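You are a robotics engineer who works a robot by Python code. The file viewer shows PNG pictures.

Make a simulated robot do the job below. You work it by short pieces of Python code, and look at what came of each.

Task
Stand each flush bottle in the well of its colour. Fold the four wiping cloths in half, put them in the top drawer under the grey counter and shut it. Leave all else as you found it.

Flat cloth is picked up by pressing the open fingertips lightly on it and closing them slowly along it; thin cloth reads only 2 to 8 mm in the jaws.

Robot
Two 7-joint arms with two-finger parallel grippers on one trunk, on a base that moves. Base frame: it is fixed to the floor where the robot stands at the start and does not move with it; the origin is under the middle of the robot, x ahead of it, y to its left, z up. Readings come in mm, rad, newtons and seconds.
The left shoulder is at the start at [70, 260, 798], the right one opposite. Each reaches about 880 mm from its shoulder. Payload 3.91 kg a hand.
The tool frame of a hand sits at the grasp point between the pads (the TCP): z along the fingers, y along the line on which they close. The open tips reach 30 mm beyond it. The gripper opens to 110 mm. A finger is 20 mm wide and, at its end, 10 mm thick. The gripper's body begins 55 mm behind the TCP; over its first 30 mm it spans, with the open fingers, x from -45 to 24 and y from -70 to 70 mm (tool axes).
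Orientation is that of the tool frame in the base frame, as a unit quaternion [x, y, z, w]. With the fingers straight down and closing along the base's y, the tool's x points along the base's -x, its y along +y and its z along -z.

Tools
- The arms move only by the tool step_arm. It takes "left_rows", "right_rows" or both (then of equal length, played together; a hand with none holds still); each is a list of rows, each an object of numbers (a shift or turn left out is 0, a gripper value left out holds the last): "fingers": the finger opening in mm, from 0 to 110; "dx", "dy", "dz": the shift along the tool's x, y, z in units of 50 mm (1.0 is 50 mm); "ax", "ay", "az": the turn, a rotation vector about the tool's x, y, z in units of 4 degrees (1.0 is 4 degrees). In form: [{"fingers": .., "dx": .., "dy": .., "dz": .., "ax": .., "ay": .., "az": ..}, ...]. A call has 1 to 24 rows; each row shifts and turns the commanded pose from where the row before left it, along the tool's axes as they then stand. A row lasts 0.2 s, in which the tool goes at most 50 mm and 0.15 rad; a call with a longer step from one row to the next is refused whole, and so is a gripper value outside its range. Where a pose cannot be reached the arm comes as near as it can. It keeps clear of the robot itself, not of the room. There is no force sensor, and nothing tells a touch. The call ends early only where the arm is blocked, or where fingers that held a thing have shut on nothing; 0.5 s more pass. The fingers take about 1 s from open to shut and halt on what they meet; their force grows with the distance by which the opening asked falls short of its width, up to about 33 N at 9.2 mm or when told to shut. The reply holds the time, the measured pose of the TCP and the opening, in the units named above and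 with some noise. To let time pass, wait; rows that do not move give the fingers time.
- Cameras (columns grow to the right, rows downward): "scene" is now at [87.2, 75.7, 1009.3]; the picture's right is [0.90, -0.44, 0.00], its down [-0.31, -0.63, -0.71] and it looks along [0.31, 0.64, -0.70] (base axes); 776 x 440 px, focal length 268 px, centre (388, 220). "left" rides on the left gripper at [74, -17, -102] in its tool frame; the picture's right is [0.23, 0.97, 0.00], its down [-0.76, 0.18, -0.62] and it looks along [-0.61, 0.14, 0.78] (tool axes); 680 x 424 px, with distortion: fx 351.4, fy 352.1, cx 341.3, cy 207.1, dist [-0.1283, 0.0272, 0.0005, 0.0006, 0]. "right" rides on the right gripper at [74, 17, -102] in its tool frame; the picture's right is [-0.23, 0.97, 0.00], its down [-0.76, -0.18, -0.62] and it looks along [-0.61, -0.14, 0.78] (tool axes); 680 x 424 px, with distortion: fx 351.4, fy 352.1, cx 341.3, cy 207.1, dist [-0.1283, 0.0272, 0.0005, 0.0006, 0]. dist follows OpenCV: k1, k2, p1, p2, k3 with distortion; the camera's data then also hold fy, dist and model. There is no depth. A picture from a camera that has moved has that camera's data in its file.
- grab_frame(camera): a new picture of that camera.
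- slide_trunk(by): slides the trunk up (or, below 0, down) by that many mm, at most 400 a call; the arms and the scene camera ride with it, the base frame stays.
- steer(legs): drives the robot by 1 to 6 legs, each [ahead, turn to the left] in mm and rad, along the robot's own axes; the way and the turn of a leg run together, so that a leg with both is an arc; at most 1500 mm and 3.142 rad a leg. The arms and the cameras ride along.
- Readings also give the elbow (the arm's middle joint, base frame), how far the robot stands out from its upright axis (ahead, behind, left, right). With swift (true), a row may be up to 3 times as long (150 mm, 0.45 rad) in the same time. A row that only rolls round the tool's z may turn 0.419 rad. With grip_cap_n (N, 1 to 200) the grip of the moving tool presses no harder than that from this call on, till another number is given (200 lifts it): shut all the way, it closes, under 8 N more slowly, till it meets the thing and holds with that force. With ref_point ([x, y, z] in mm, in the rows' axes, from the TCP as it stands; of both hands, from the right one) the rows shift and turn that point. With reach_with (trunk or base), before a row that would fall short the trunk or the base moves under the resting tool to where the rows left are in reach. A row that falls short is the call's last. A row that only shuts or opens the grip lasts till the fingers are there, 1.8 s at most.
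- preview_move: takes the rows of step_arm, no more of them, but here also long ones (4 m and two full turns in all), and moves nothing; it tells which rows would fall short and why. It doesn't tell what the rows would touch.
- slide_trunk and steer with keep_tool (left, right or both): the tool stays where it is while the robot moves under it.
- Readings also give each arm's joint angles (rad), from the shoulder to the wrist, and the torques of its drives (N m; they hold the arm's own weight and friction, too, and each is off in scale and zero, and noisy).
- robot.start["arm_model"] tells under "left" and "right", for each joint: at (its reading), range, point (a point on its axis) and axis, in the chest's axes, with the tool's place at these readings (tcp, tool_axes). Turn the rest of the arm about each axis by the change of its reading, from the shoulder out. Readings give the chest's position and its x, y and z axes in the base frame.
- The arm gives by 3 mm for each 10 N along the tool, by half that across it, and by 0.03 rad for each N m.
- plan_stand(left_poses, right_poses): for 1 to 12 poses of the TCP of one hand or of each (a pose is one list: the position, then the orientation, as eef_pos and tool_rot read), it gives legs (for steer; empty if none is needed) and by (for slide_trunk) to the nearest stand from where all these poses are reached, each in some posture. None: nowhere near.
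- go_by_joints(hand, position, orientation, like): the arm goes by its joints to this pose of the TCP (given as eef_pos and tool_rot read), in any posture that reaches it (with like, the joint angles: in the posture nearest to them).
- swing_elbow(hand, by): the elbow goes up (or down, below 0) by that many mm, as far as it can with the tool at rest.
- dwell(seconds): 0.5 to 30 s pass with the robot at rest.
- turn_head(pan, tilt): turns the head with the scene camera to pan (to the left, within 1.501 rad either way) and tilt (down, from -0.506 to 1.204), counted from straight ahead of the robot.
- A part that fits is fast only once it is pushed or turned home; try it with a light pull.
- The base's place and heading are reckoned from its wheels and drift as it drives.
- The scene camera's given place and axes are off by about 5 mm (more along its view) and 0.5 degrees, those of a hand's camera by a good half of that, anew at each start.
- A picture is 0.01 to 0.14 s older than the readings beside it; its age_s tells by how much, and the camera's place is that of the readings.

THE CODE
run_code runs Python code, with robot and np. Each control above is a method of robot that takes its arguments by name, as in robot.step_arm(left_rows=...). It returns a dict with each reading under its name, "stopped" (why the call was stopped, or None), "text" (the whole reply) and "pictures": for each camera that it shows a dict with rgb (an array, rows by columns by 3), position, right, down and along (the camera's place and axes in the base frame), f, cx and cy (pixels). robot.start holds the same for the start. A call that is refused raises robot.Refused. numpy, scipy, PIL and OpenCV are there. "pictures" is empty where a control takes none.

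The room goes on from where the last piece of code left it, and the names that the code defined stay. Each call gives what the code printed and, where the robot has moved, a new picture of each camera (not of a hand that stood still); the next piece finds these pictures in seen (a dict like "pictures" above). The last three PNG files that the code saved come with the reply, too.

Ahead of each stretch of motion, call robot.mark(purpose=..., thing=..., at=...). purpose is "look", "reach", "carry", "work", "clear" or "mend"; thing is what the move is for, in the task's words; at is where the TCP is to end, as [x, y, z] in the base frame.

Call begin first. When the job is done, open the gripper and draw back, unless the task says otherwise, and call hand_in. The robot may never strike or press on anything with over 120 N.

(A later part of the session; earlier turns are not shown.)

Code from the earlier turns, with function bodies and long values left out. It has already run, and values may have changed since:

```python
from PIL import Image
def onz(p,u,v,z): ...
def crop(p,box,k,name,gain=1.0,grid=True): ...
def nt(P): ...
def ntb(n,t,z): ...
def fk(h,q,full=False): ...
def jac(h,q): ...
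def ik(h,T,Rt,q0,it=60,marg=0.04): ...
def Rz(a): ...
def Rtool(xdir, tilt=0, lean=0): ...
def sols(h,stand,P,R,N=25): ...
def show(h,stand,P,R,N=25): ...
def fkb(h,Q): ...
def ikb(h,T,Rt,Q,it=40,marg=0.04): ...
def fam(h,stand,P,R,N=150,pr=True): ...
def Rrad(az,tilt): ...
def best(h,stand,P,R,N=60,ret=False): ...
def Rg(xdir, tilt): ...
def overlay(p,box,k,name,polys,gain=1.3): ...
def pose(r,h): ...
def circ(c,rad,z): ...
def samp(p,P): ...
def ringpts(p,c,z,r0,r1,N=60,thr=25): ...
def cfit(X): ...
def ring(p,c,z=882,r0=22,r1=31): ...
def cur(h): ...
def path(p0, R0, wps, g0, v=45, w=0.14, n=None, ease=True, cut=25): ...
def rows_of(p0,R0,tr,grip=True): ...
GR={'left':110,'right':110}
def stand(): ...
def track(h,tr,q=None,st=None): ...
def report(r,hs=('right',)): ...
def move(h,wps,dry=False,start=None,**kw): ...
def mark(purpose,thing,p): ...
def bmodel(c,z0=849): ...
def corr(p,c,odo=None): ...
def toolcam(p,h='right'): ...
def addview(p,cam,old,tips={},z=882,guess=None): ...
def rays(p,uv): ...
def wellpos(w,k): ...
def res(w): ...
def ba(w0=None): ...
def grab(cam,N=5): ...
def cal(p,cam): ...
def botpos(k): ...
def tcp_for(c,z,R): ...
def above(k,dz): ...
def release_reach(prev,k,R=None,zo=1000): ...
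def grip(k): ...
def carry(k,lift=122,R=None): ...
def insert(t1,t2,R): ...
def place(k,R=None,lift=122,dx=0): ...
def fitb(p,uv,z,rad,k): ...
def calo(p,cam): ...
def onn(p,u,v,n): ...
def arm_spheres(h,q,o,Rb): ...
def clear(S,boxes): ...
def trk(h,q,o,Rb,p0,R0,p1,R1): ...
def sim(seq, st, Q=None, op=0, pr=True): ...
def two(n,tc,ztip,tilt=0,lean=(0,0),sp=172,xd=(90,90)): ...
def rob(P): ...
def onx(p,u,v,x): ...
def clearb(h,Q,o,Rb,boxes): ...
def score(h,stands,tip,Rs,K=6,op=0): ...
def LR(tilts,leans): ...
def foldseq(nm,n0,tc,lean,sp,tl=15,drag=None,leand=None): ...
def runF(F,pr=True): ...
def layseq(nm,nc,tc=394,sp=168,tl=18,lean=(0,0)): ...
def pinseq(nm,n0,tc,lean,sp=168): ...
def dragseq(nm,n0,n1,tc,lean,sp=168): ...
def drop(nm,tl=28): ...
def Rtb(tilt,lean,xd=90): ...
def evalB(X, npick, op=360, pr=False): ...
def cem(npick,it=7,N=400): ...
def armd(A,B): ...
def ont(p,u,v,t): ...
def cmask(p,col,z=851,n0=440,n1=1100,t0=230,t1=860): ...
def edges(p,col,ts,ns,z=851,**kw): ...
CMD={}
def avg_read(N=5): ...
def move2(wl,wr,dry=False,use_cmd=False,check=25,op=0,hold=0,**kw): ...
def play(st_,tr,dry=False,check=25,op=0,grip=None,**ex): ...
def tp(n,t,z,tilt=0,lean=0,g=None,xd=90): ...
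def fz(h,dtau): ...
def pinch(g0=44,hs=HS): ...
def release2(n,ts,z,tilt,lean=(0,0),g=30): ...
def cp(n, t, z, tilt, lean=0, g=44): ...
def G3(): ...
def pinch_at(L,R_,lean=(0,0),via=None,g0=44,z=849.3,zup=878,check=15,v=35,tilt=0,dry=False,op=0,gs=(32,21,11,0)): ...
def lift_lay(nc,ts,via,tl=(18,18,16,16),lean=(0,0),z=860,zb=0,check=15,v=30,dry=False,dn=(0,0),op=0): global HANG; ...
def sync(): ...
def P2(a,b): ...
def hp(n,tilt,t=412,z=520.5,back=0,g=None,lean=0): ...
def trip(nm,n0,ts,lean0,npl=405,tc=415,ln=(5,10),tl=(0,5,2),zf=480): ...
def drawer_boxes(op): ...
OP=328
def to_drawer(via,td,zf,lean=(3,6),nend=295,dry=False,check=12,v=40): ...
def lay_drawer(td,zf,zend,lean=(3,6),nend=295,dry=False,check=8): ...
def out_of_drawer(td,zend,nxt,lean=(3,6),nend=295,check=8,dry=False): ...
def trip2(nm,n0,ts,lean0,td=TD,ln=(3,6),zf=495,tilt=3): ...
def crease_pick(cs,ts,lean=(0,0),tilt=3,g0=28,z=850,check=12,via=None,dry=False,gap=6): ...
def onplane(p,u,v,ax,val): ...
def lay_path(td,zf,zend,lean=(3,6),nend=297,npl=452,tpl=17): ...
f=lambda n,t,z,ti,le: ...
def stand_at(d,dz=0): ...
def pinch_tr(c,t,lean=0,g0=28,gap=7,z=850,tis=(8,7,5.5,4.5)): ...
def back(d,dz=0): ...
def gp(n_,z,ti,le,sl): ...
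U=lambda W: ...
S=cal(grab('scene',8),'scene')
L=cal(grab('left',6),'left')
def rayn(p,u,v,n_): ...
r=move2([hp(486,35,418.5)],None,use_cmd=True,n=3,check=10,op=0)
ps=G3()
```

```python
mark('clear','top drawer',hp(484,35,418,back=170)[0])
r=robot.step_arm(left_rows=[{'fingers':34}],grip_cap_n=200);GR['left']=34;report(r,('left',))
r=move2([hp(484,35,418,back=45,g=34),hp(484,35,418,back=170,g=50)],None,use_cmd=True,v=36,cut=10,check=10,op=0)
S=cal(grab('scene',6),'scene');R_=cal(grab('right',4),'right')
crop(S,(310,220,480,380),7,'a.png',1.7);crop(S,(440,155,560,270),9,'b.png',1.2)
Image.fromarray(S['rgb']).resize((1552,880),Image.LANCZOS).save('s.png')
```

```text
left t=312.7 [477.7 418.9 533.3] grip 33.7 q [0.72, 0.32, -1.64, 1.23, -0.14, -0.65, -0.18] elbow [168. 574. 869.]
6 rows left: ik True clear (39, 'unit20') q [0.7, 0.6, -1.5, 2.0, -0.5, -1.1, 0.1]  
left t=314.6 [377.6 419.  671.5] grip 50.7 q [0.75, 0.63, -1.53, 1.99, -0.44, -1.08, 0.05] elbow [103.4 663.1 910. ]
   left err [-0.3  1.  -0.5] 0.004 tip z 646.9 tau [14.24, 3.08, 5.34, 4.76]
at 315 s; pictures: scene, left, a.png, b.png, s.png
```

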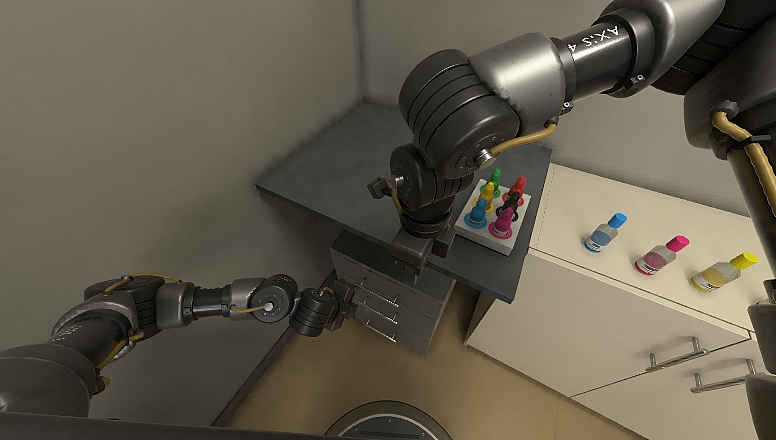

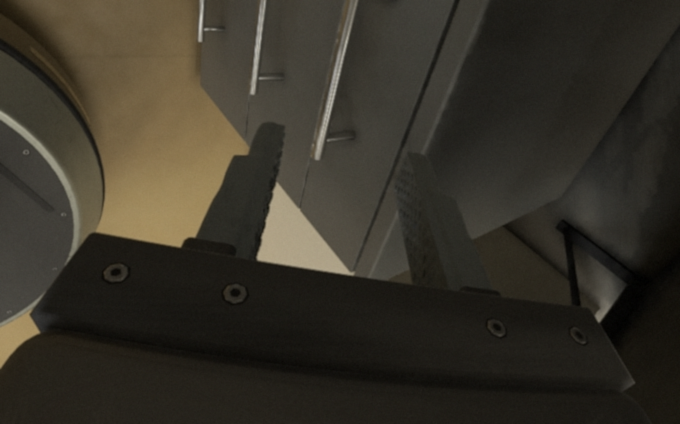

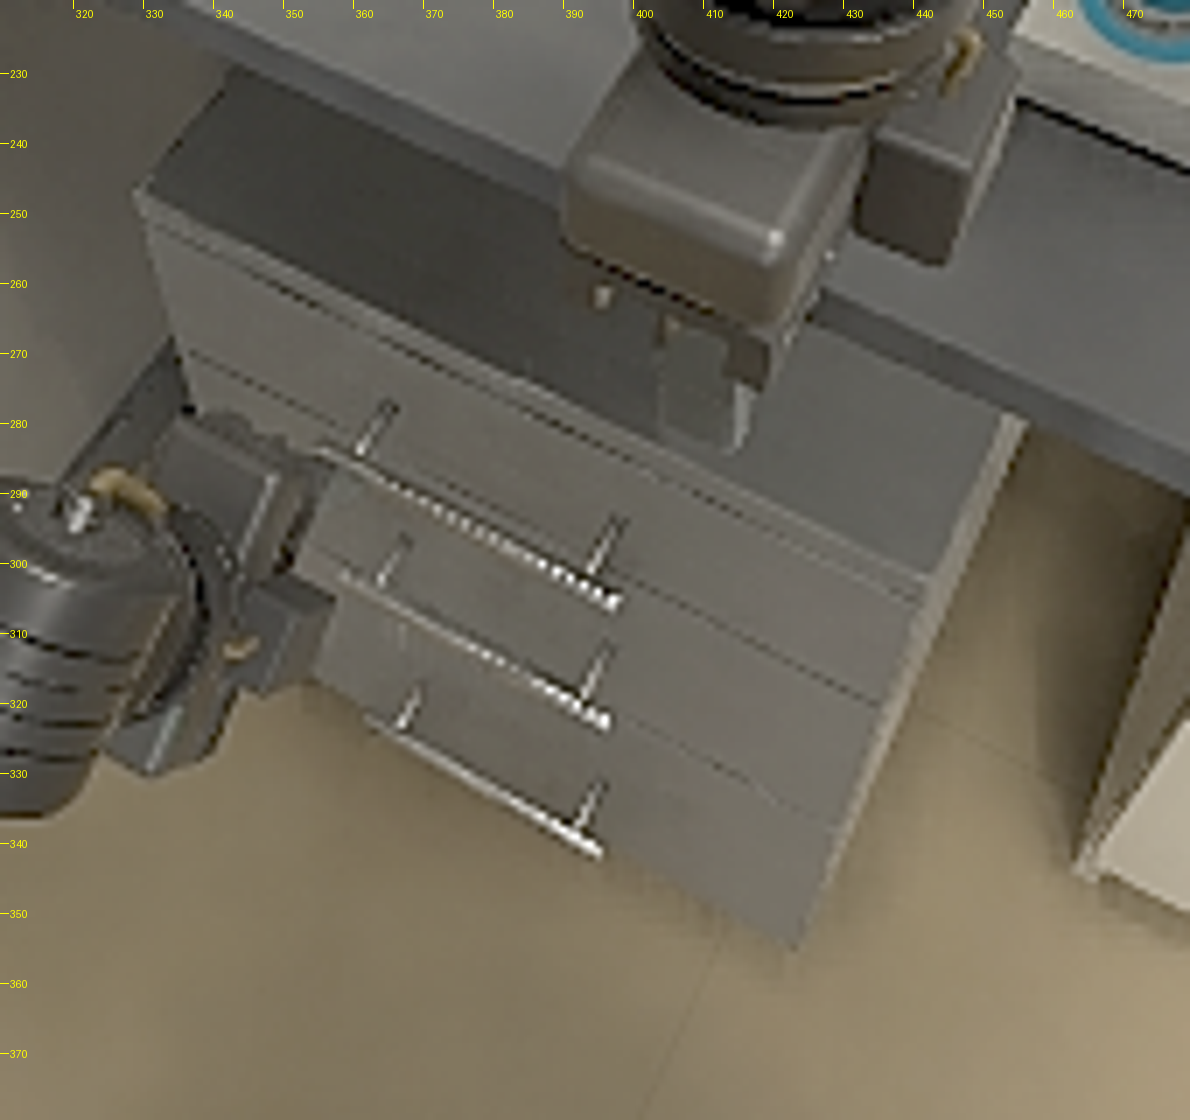

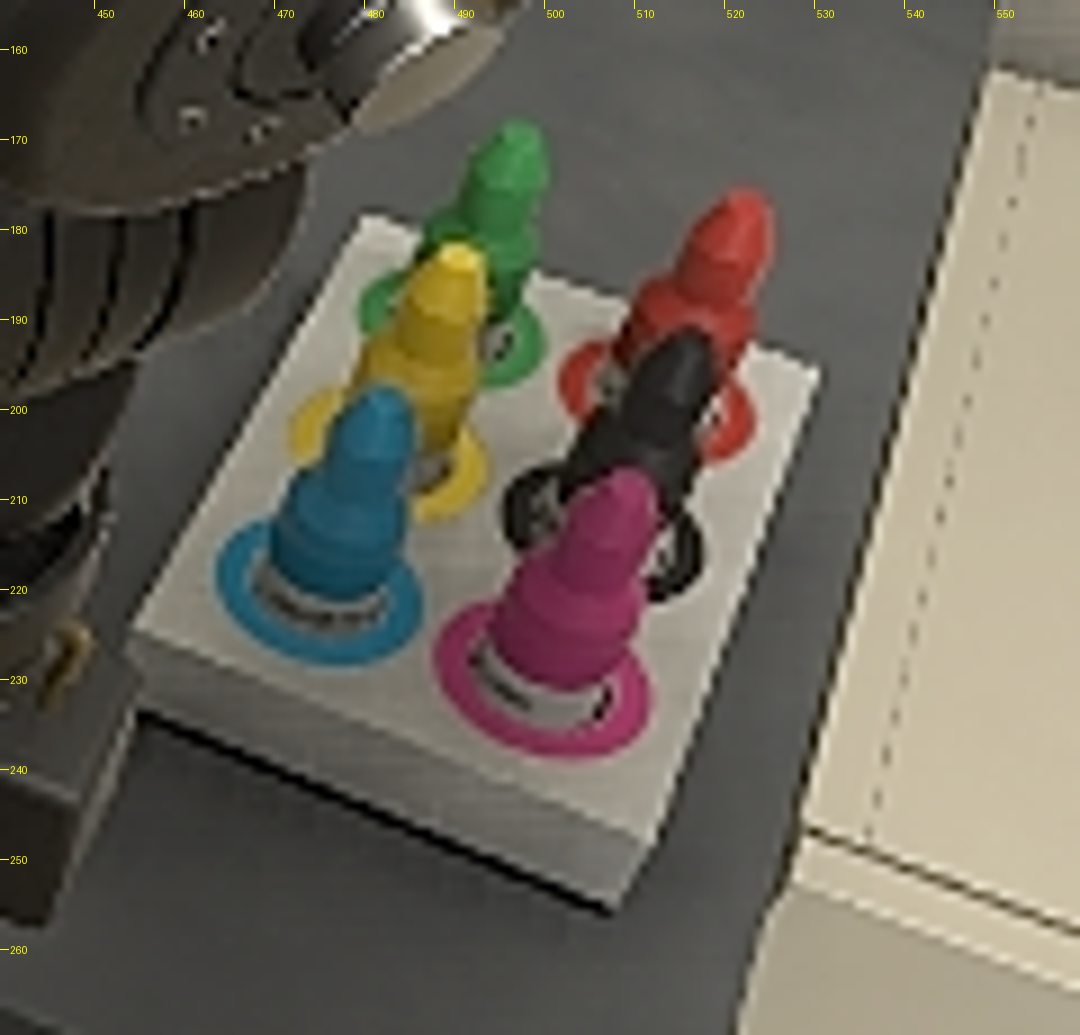

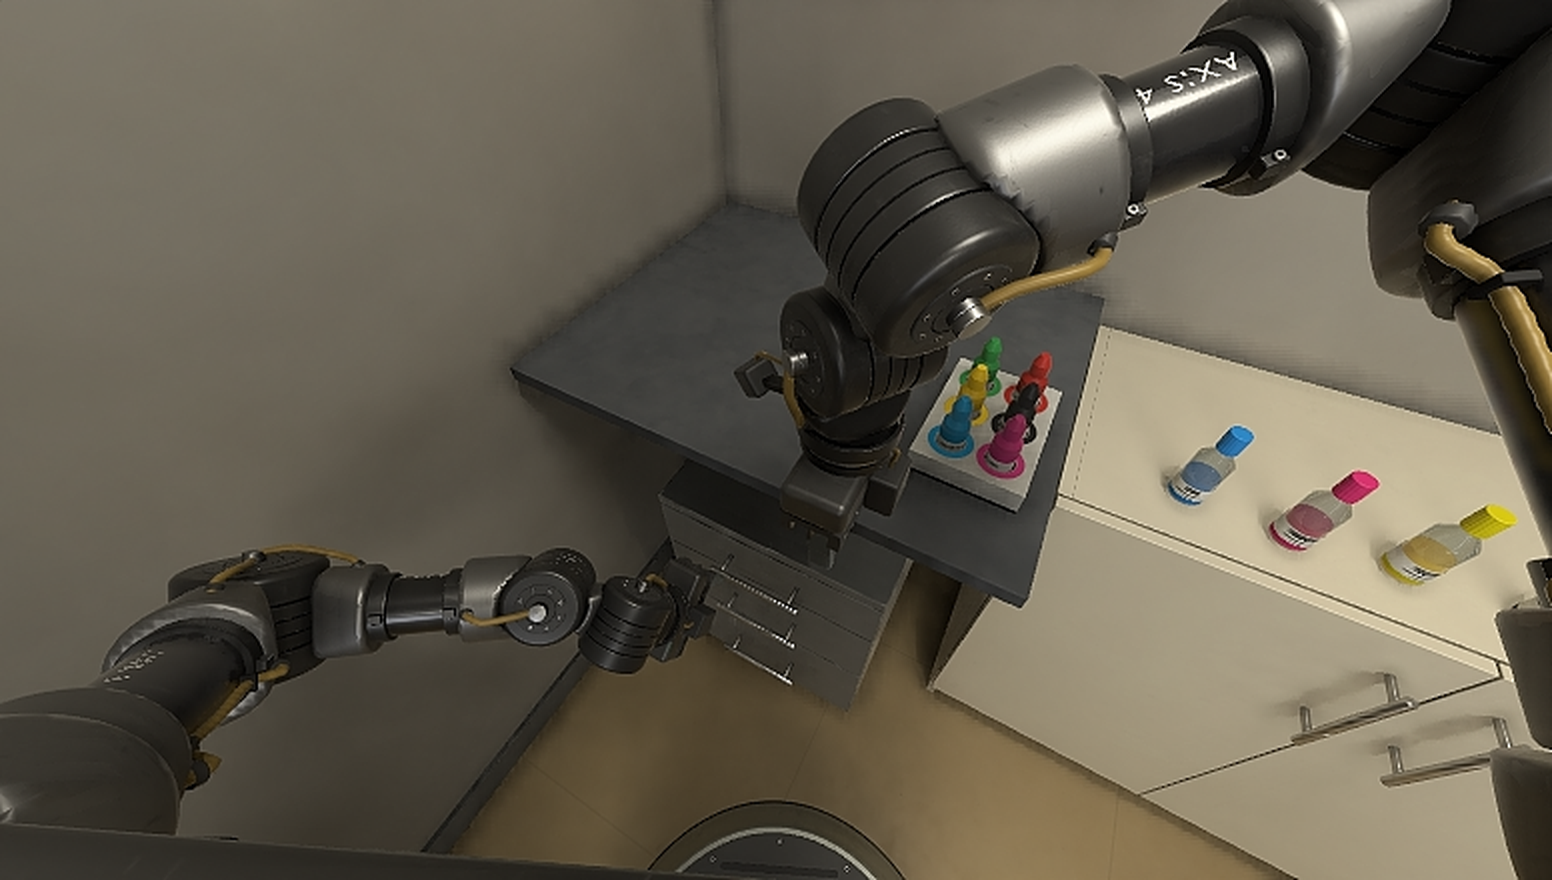

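Request:
hand_in()

```text
Handed in.
```

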